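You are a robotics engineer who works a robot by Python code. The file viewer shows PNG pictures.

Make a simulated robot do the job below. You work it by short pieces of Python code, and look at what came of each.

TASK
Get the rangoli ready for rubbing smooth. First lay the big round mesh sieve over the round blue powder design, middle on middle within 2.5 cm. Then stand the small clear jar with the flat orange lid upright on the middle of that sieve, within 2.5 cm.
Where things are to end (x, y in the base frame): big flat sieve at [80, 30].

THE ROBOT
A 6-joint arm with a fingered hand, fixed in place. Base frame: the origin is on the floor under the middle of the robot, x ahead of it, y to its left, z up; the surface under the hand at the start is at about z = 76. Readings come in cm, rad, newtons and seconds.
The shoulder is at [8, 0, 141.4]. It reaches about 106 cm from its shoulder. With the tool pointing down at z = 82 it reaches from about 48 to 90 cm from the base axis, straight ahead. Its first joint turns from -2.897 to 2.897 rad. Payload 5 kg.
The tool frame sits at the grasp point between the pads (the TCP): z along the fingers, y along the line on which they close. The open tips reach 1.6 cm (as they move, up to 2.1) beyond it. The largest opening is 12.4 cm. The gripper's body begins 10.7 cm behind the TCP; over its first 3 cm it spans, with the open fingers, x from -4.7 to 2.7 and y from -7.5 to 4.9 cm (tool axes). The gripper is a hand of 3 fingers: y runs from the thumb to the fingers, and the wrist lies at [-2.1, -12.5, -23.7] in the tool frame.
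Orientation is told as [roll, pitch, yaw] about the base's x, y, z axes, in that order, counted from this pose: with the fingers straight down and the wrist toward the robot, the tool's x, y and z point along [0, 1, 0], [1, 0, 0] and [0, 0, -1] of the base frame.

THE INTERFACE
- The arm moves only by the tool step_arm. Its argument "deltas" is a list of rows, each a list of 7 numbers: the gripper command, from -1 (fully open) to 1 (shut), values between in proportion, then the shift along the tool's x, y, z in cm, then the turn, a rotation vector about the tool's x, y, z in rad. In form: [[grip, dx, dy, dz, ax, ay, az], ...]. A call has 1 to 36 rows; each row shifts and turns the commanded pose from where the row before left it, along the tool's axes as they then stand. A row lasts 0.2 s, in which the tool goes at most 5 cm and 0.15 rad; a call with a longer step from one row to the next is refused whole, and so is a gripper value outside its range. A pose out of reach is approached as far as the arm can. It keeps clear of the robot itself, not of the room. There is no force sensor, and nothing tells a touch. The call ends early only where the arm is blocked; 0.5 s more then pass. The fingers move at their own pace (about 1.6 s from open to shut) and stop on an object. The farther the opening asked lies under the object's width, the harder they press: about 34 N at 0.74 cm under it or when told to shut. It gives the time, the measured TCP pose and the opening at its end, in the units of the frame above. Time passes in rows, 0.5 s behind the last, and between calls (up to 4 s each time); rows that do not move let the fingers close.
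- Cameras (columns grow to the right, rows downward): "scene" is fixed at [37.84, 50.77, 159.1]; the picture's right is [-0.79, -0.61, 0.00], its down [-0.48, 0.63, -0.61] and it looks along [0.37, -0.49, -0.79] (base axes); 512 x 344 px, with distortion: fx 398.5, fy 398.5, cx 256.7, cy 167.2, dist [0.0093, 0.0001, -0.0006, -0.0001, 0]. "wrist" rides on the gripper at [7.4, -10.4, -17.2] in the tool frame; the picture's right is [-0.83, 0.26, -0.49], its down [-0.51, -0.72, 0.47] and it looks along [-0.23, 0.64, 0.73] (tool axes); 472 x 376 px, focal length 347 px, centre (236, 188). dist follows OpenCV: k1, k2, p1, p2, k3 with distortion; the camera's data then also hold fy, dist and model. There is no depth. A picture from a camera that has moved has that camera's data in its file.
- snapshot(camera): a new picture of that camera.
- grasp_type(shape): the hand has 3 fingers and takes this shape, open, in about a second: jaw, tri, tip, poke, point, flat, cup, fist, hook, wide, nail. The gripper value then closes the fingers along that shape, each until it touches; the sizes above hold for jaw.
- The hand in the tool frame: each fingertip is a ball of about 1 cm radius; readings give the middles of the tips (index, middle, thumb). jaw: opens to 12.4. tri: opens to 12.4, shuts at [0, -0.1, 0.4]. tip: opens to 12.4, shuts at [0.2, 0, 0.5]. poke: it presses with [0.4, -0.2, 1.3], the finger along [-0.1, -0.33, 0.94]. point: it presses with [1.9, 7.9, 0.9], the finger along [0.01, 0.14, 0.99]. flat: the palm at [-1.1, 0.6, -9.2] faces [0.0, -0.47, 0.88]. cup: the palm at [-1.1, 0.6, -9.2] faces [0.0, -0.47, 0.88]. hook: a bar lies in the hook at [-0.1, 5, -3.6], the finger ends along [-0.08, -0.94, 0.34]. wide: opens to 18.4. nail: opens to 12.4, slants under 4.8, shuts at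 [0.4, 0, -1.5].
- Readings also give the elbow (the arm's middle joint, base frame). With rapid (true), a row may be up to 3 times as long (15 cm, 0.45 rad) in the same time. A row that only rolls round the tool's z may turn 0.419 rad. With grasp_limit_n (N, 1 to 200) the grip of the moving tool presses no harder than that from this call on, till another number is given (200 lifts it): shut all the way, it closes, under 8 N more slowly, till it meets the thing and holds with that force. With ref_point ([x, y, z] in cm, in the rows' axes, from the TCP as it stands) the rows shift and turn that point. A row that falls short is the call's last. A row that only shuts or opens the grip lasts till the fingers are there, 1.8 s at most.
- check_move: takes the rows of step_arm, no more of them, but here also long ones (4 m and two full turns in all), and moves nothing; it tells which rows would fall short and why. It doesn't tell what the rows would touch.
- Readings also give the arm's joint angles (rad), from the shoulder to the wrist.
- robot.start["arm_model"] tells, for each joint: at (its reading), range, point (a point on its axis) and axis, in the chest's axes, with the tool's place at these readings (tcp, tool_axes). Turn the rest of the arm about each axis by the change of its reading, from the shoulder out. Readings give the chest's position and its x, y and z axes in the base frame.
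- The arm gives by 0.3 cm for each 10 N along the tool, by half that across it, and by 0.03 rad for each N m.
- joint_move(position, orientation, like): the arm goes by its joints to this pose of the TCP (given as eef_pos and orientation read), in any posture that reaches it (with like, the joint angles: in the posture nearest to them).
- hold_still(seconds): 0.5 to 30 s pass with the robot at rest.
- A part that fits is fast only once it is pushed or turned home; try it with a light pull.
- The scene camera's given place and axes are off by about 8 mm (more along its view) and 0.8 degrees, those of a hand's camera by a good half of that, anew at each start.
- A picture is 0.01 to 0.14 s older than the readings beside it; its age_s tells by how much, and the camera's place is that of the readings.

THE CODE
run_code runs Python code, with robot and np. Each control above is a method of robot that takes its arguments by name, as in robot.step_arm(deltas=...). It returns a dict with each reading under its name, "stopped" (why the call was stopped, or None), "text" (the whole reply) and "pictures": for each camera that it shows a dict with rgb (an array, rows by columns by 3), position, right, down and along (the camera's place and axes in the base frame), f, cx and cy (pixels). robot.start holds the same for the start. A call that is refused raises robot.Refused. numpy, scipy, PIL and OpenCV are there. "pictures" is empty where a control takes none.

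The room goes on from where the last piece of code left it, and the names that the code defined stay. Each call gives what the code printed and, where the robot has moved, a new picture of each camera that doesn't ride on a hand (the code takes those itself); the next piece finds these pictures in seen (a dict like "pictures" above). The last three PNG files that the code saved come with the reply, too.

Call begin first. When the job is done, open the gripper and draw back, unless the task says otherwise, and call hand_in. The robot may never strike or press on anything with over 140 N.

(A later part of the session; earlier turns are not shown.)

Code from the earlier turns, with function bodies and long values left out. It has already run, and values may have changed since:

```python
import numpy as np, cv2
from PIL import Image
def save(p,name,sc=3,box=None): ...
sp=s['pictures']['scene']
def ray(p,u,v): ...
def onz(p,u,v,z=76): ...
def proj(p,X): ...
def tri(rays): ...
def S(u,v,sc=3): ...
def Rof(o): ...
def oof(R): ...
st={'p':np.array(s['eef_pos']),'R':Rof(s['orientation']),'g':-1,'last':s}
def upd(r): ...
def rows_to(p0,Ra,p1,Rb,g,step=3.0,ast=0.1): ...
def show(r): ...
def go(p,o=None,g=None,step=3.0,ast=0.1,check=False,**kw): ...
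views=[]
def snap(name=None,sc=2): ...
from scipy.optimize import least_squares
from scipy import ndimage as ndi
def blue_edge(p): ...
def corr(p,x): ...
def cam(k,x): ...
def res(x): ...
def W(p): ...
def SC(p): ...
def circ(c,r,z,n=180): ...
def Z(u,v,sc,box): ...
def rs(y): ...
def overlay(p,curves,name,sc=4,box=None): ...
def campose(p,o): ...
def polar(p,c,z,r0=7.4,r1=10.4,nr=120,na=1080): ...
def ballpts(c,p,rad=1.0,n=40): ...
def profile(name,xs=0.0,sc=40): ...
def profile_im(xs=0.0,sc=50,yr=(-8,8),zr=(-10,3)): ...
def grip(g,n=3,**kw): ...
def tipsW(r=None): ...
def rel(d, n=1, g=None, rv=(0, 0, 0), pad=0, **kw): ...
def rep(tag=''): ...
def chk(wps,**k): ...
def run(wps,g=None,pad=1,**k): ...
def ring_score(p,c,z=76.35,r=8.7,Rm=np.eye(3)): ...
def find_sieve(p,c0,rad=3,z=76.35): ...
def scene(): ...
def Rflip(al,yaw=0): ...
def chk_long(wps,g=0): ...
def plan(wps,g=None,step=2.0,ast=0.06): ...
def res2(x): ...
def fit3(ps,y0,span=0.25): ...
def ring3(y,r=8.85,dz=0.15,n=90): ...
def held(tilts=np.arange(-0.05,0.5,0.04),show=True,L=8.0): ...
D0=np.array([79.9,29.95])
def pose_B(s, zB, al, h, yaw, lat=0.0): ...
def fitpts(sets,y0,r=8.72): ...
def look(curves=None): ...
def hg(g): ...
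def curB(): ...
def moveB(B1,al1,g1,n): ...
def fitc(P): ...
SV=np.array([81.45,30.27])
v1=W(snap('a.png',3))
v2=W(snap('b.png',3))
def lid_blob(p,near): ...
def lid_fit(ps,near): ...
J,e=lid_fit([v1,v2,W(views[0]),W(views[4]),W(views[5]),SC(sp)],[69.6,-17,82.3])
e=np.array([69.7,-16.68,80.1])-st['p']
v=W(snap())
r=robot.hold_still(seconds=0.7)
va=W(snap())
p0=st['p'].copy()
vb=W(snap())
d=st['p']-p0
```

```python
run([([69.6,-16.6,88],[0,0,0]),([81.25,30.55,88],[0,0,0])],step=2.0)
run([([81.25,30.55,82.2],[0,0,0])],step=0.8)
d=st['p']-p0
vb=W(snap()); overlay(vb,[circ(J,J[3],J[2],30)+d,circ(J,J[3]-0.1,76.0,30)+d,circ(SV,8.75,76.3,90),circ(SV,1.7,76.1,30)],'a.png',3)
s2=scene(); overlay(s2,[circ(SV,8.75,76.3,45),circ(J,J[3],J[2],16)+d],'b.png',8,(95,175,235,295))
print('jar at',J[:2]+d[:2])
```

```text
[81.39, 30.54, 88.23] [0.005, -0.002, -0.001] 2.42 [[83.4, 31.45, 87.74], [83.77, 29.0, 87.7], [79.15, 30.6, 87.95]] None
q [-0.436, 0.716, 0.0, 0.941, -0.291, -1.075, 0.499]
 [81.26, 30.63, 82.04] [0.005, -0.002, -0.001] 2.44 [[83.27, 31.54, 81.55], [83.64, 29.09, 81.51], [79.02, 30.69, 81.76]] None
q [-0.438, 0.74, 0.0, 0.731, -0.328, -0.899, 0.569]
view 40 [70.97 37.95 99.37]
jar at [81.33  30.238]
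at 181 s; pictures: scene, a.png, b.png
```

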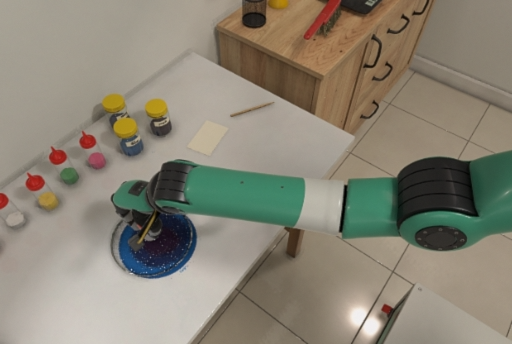

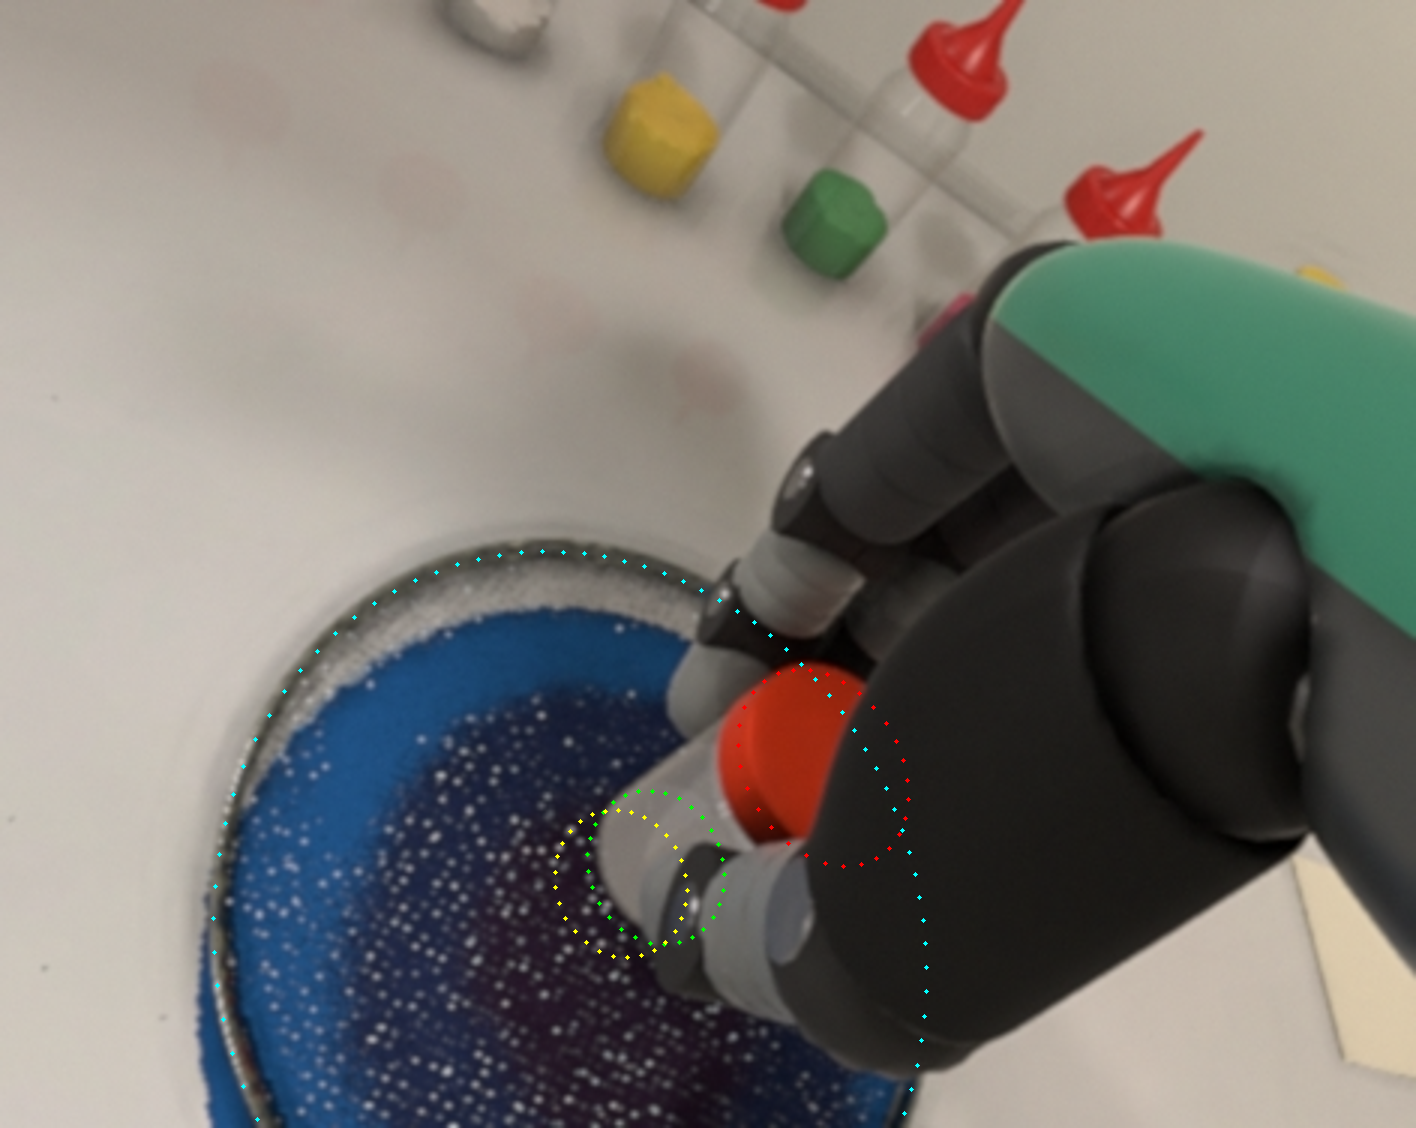

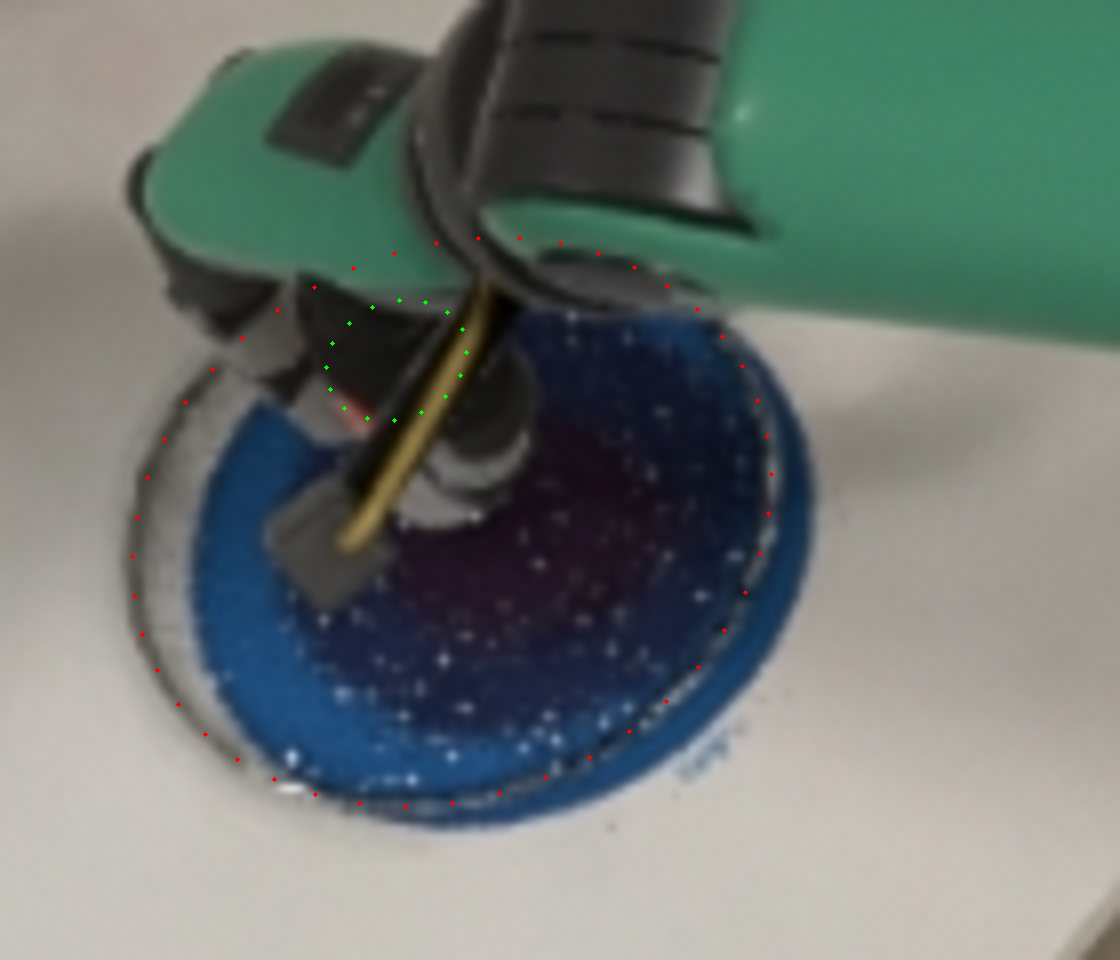

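```python
rel([0,0.1,80.1-st['p'][2]],8,pad=1); rep()
vb=W(snap()); overlay(vb,[circ(SV,8.75,76.3,90),circ(SV,1.7,76.1,30)],'a.png',3)
r=robot.step_arm(deltas=[[g,0,0,0,0,0,0] for g in (0.6,0.52,0.45,0.38,0.3,0.2,0.05,-0.15,-0.3,-0.3)]); st['g']=-0.3; upd(r); rep()
vb=W(snap()); overlay(vb,[circ(SV,8.75,76.3,90),circ(SV,1.7,76.1,30),circ(SV,1.79,82.55,30)],'b.png',3)
```

```text
[81.23, 30.82, 80.14] [0.005, -0.002, -0.001] 2.44 [[83.24, 31.73, 79.65], [83.61, 29.28, 79.61], [78.99, 30.88, 79.86]] None
view 41 [70.91 38.1  97.62]
 [81.25, 30.82, 80.16] [0.005, -0.002, -0.001] 7.9 [[86.27, 31.64, 79.73], [86.22, 29.27, 79.67], [76.14, 30.86, 79.87]] None
view 42 [70.92 38.1  97.63]
at 187 s; pictures: scene, a.png, b.png
```

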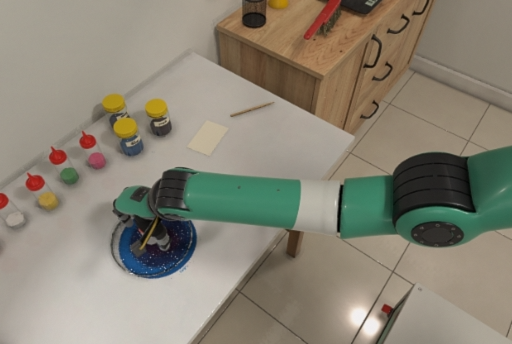

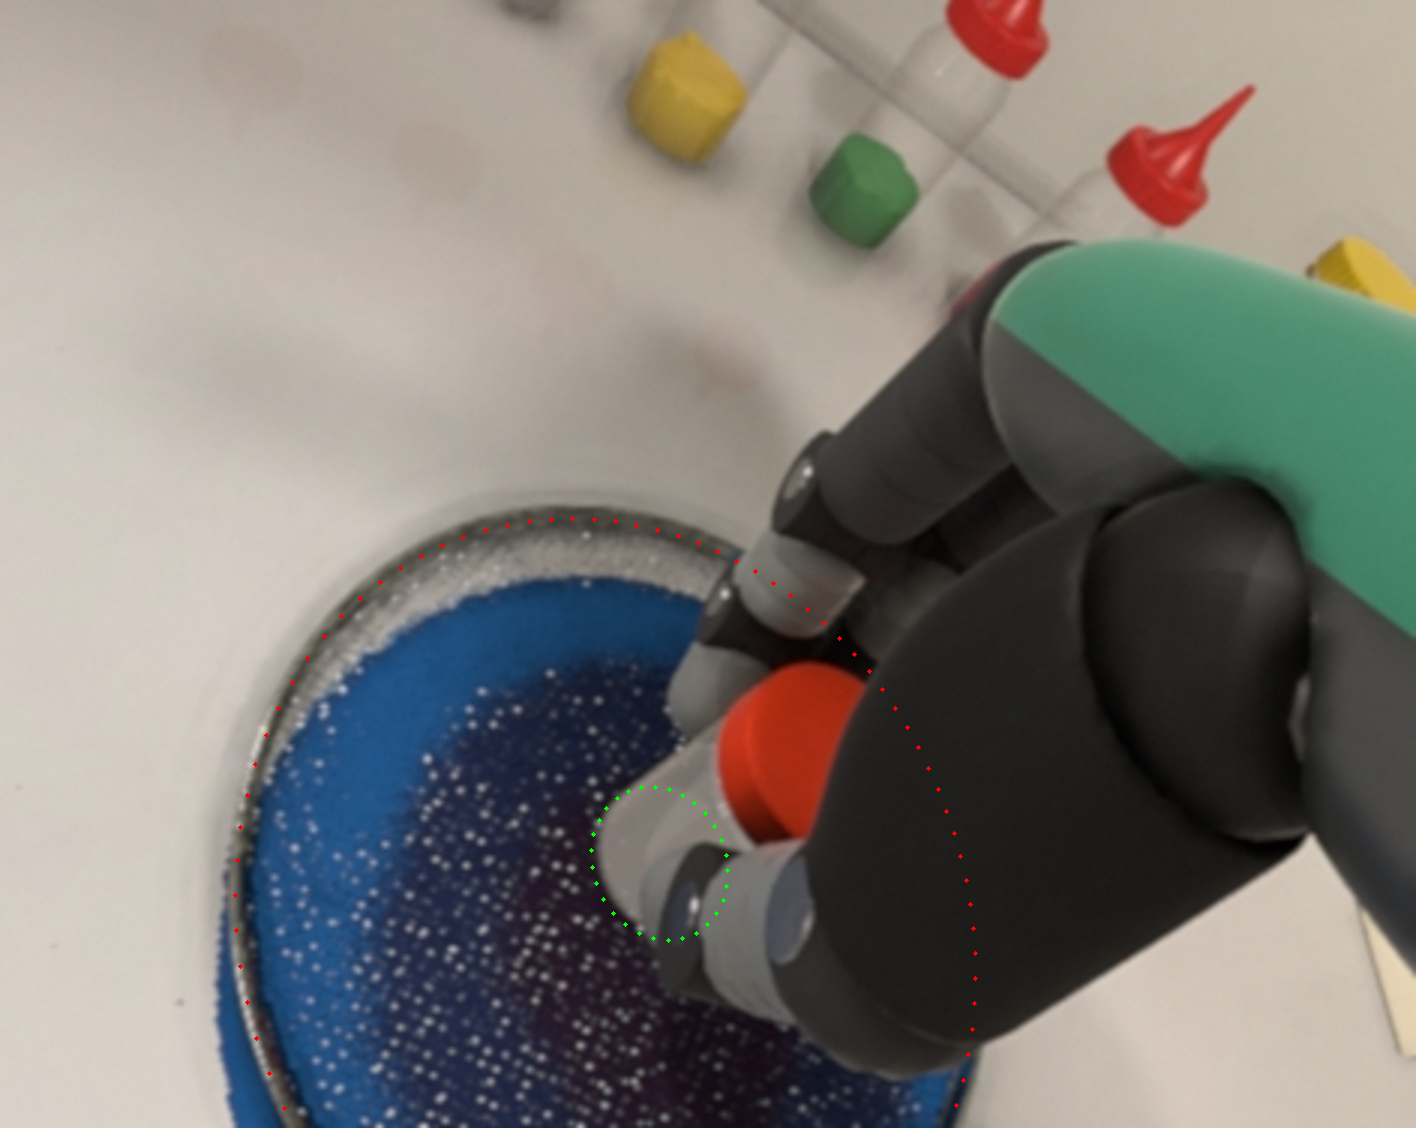

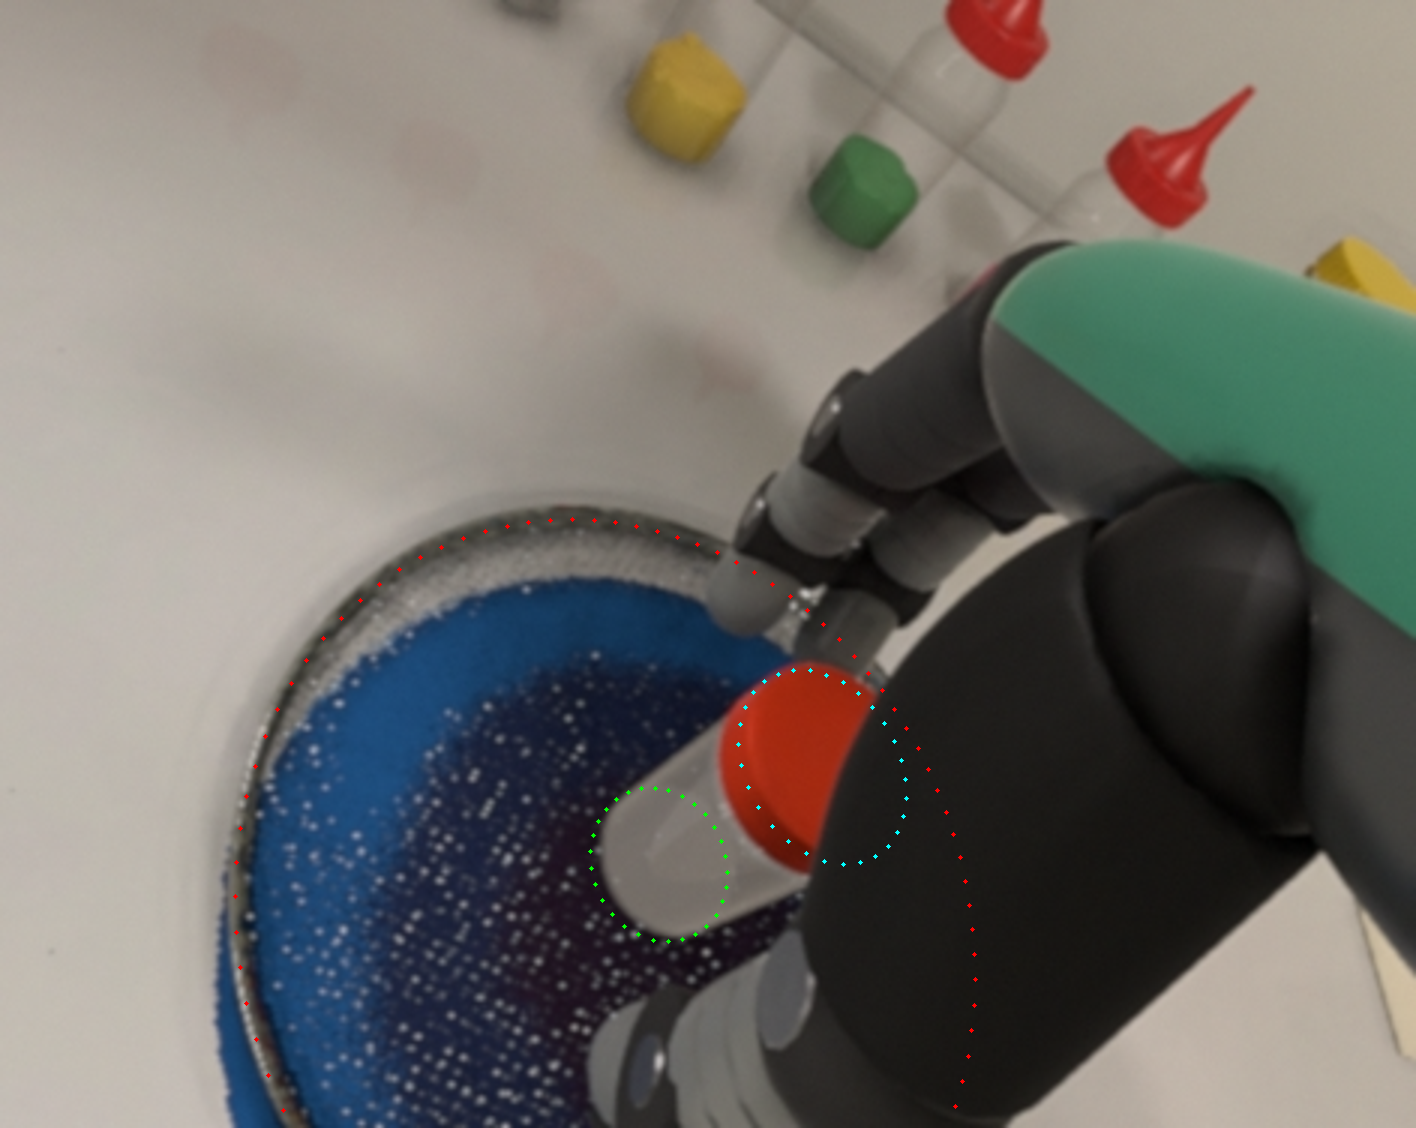

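```python
run([([81.25,30.8,92],[0,0,0])],step=1.2)
run([([68,27,97],[0,0,0])],g=-1,step=2.5)
vf=W(snap())
run([([66,0,98],[0,0,0])],step=3)
r=robot.hold_still(seconds=3); upd(r)
s2=scene()
Jf,e=lid_fit([vf,s2],[*SV,82.55]); print('lid',Jf,e,'from sieve middle',np.linalg.norm(Jf[:2]-SV),'sieve from design',np.linalg.norm(SV-D0))
overlay(vf,[circ(SV,8.75,76.3,60),circ(D0,8.5,76.05,60)],'a.png',3)
overlay(s2,[circ(SV,8.75,76.3,45)],'b.png',8,(95,180,215,295))
Image.fromarray(np.hstack([sp['rgb'],s2['rgb']])).resize((1792,602),Image.BICUBIC).save('c.png')
```

```text
[81.46, 30.77, 91.89] [0.0, 0.003, 0.0] 7.91 [[86.48, 31.59, 91.43], [86.43, 29.22, 91.39], [76.35, 30.8, 91.63]] None
q [-0.438, 0.724, 0.0, 1.03, -0.279, -1.173, 0.469]
 [67.79, 27.04, 97.15] [-0.008, -0.003, 0.0] 11.8 [[74.88, 27.83, 96.73], [74.88, 25.51, 96.73], [60.54, 27.04, 96.92]] None
q [-0.49, 0.408, 0.0, 1.717, -0.293, -1.538, 0.407]
view 43 [ 57.33  34.64 114.43]
 [66.02, -0.03, 97.96] [0.003, -0.001, 0.001] 11.8 [[73.11, 0.77, 97.54], [73.11, -1.55, 97.51], [58.77, -0.04, 97.74]] None
q [0.049, 0.253, 0.0, 1.981, 0.033, -1.59, -0.038]
lid [80.942 30.387 83.551  1.766  0.977] [ 0.1  0.   0.2 -0.1  0.1 -0.3 -0. ] from sieve middle 0.5215071729186511 sieve from design 1.5826875876179705
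at 197 s; pictures: scene, a.png, b.png, c.png
```

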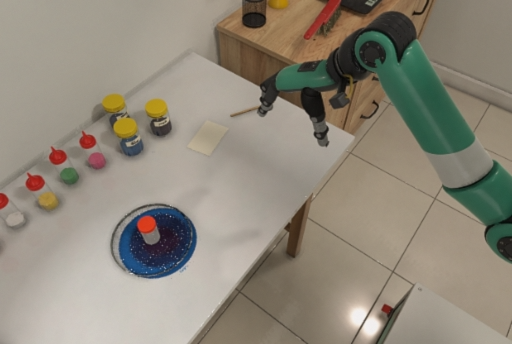

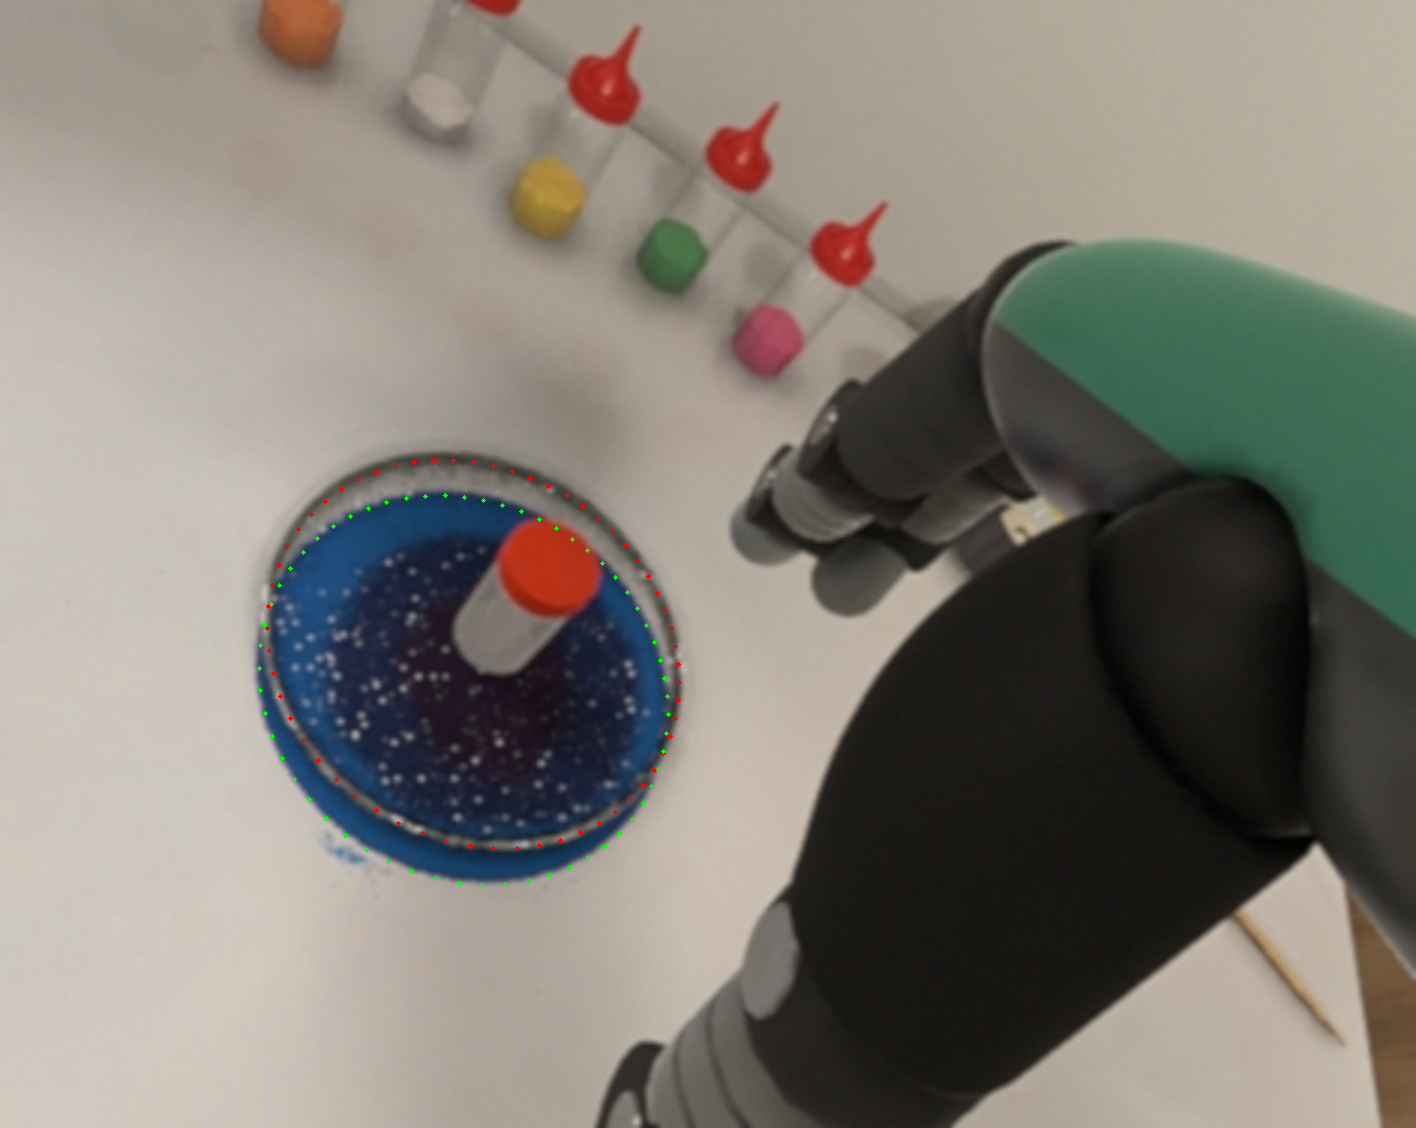

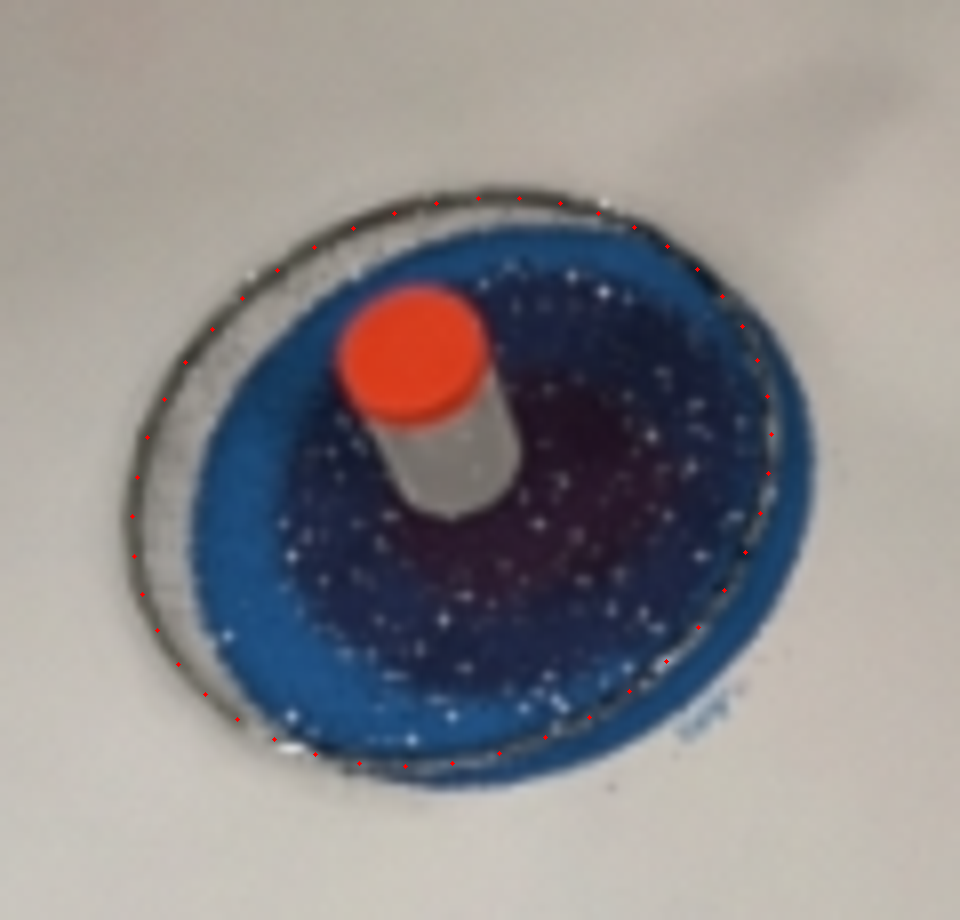

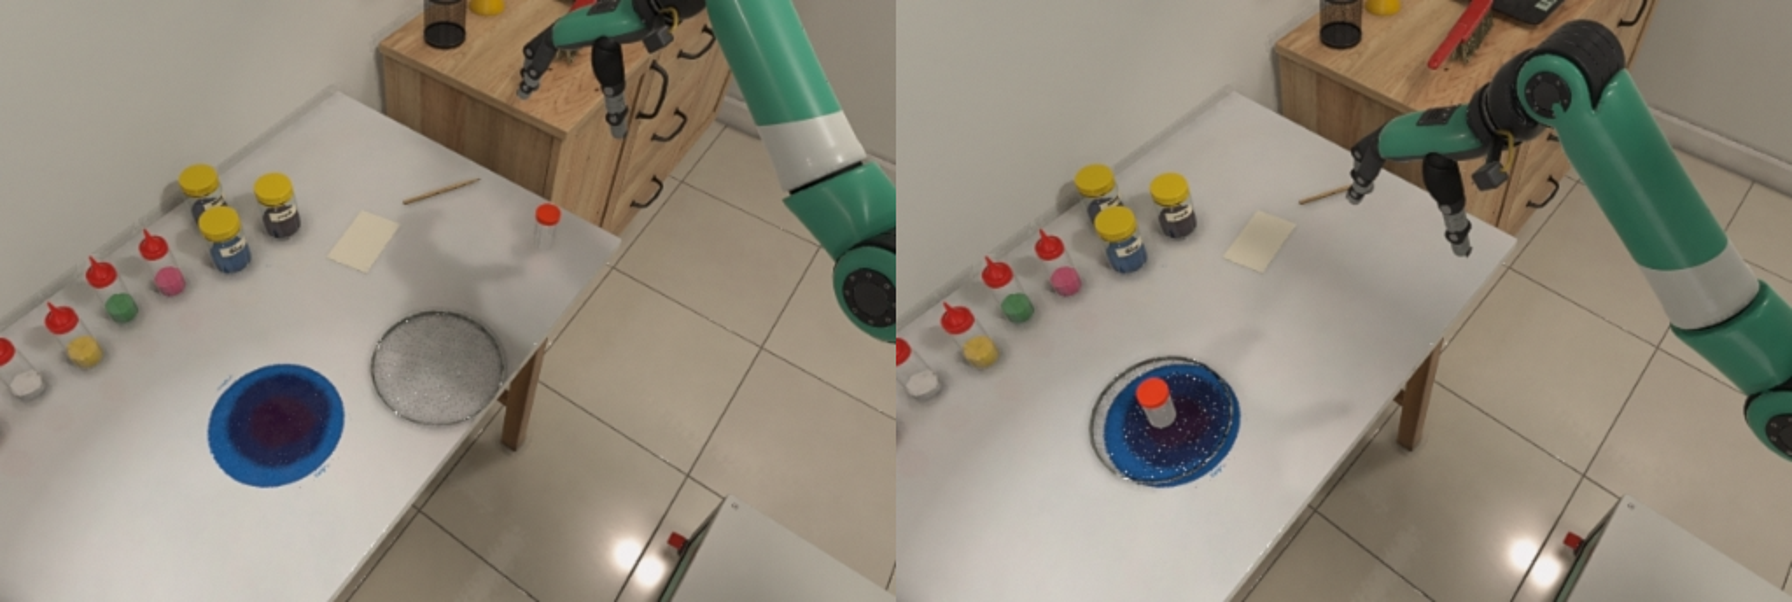

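Request:
hand_in()

```text
Handed in.
```

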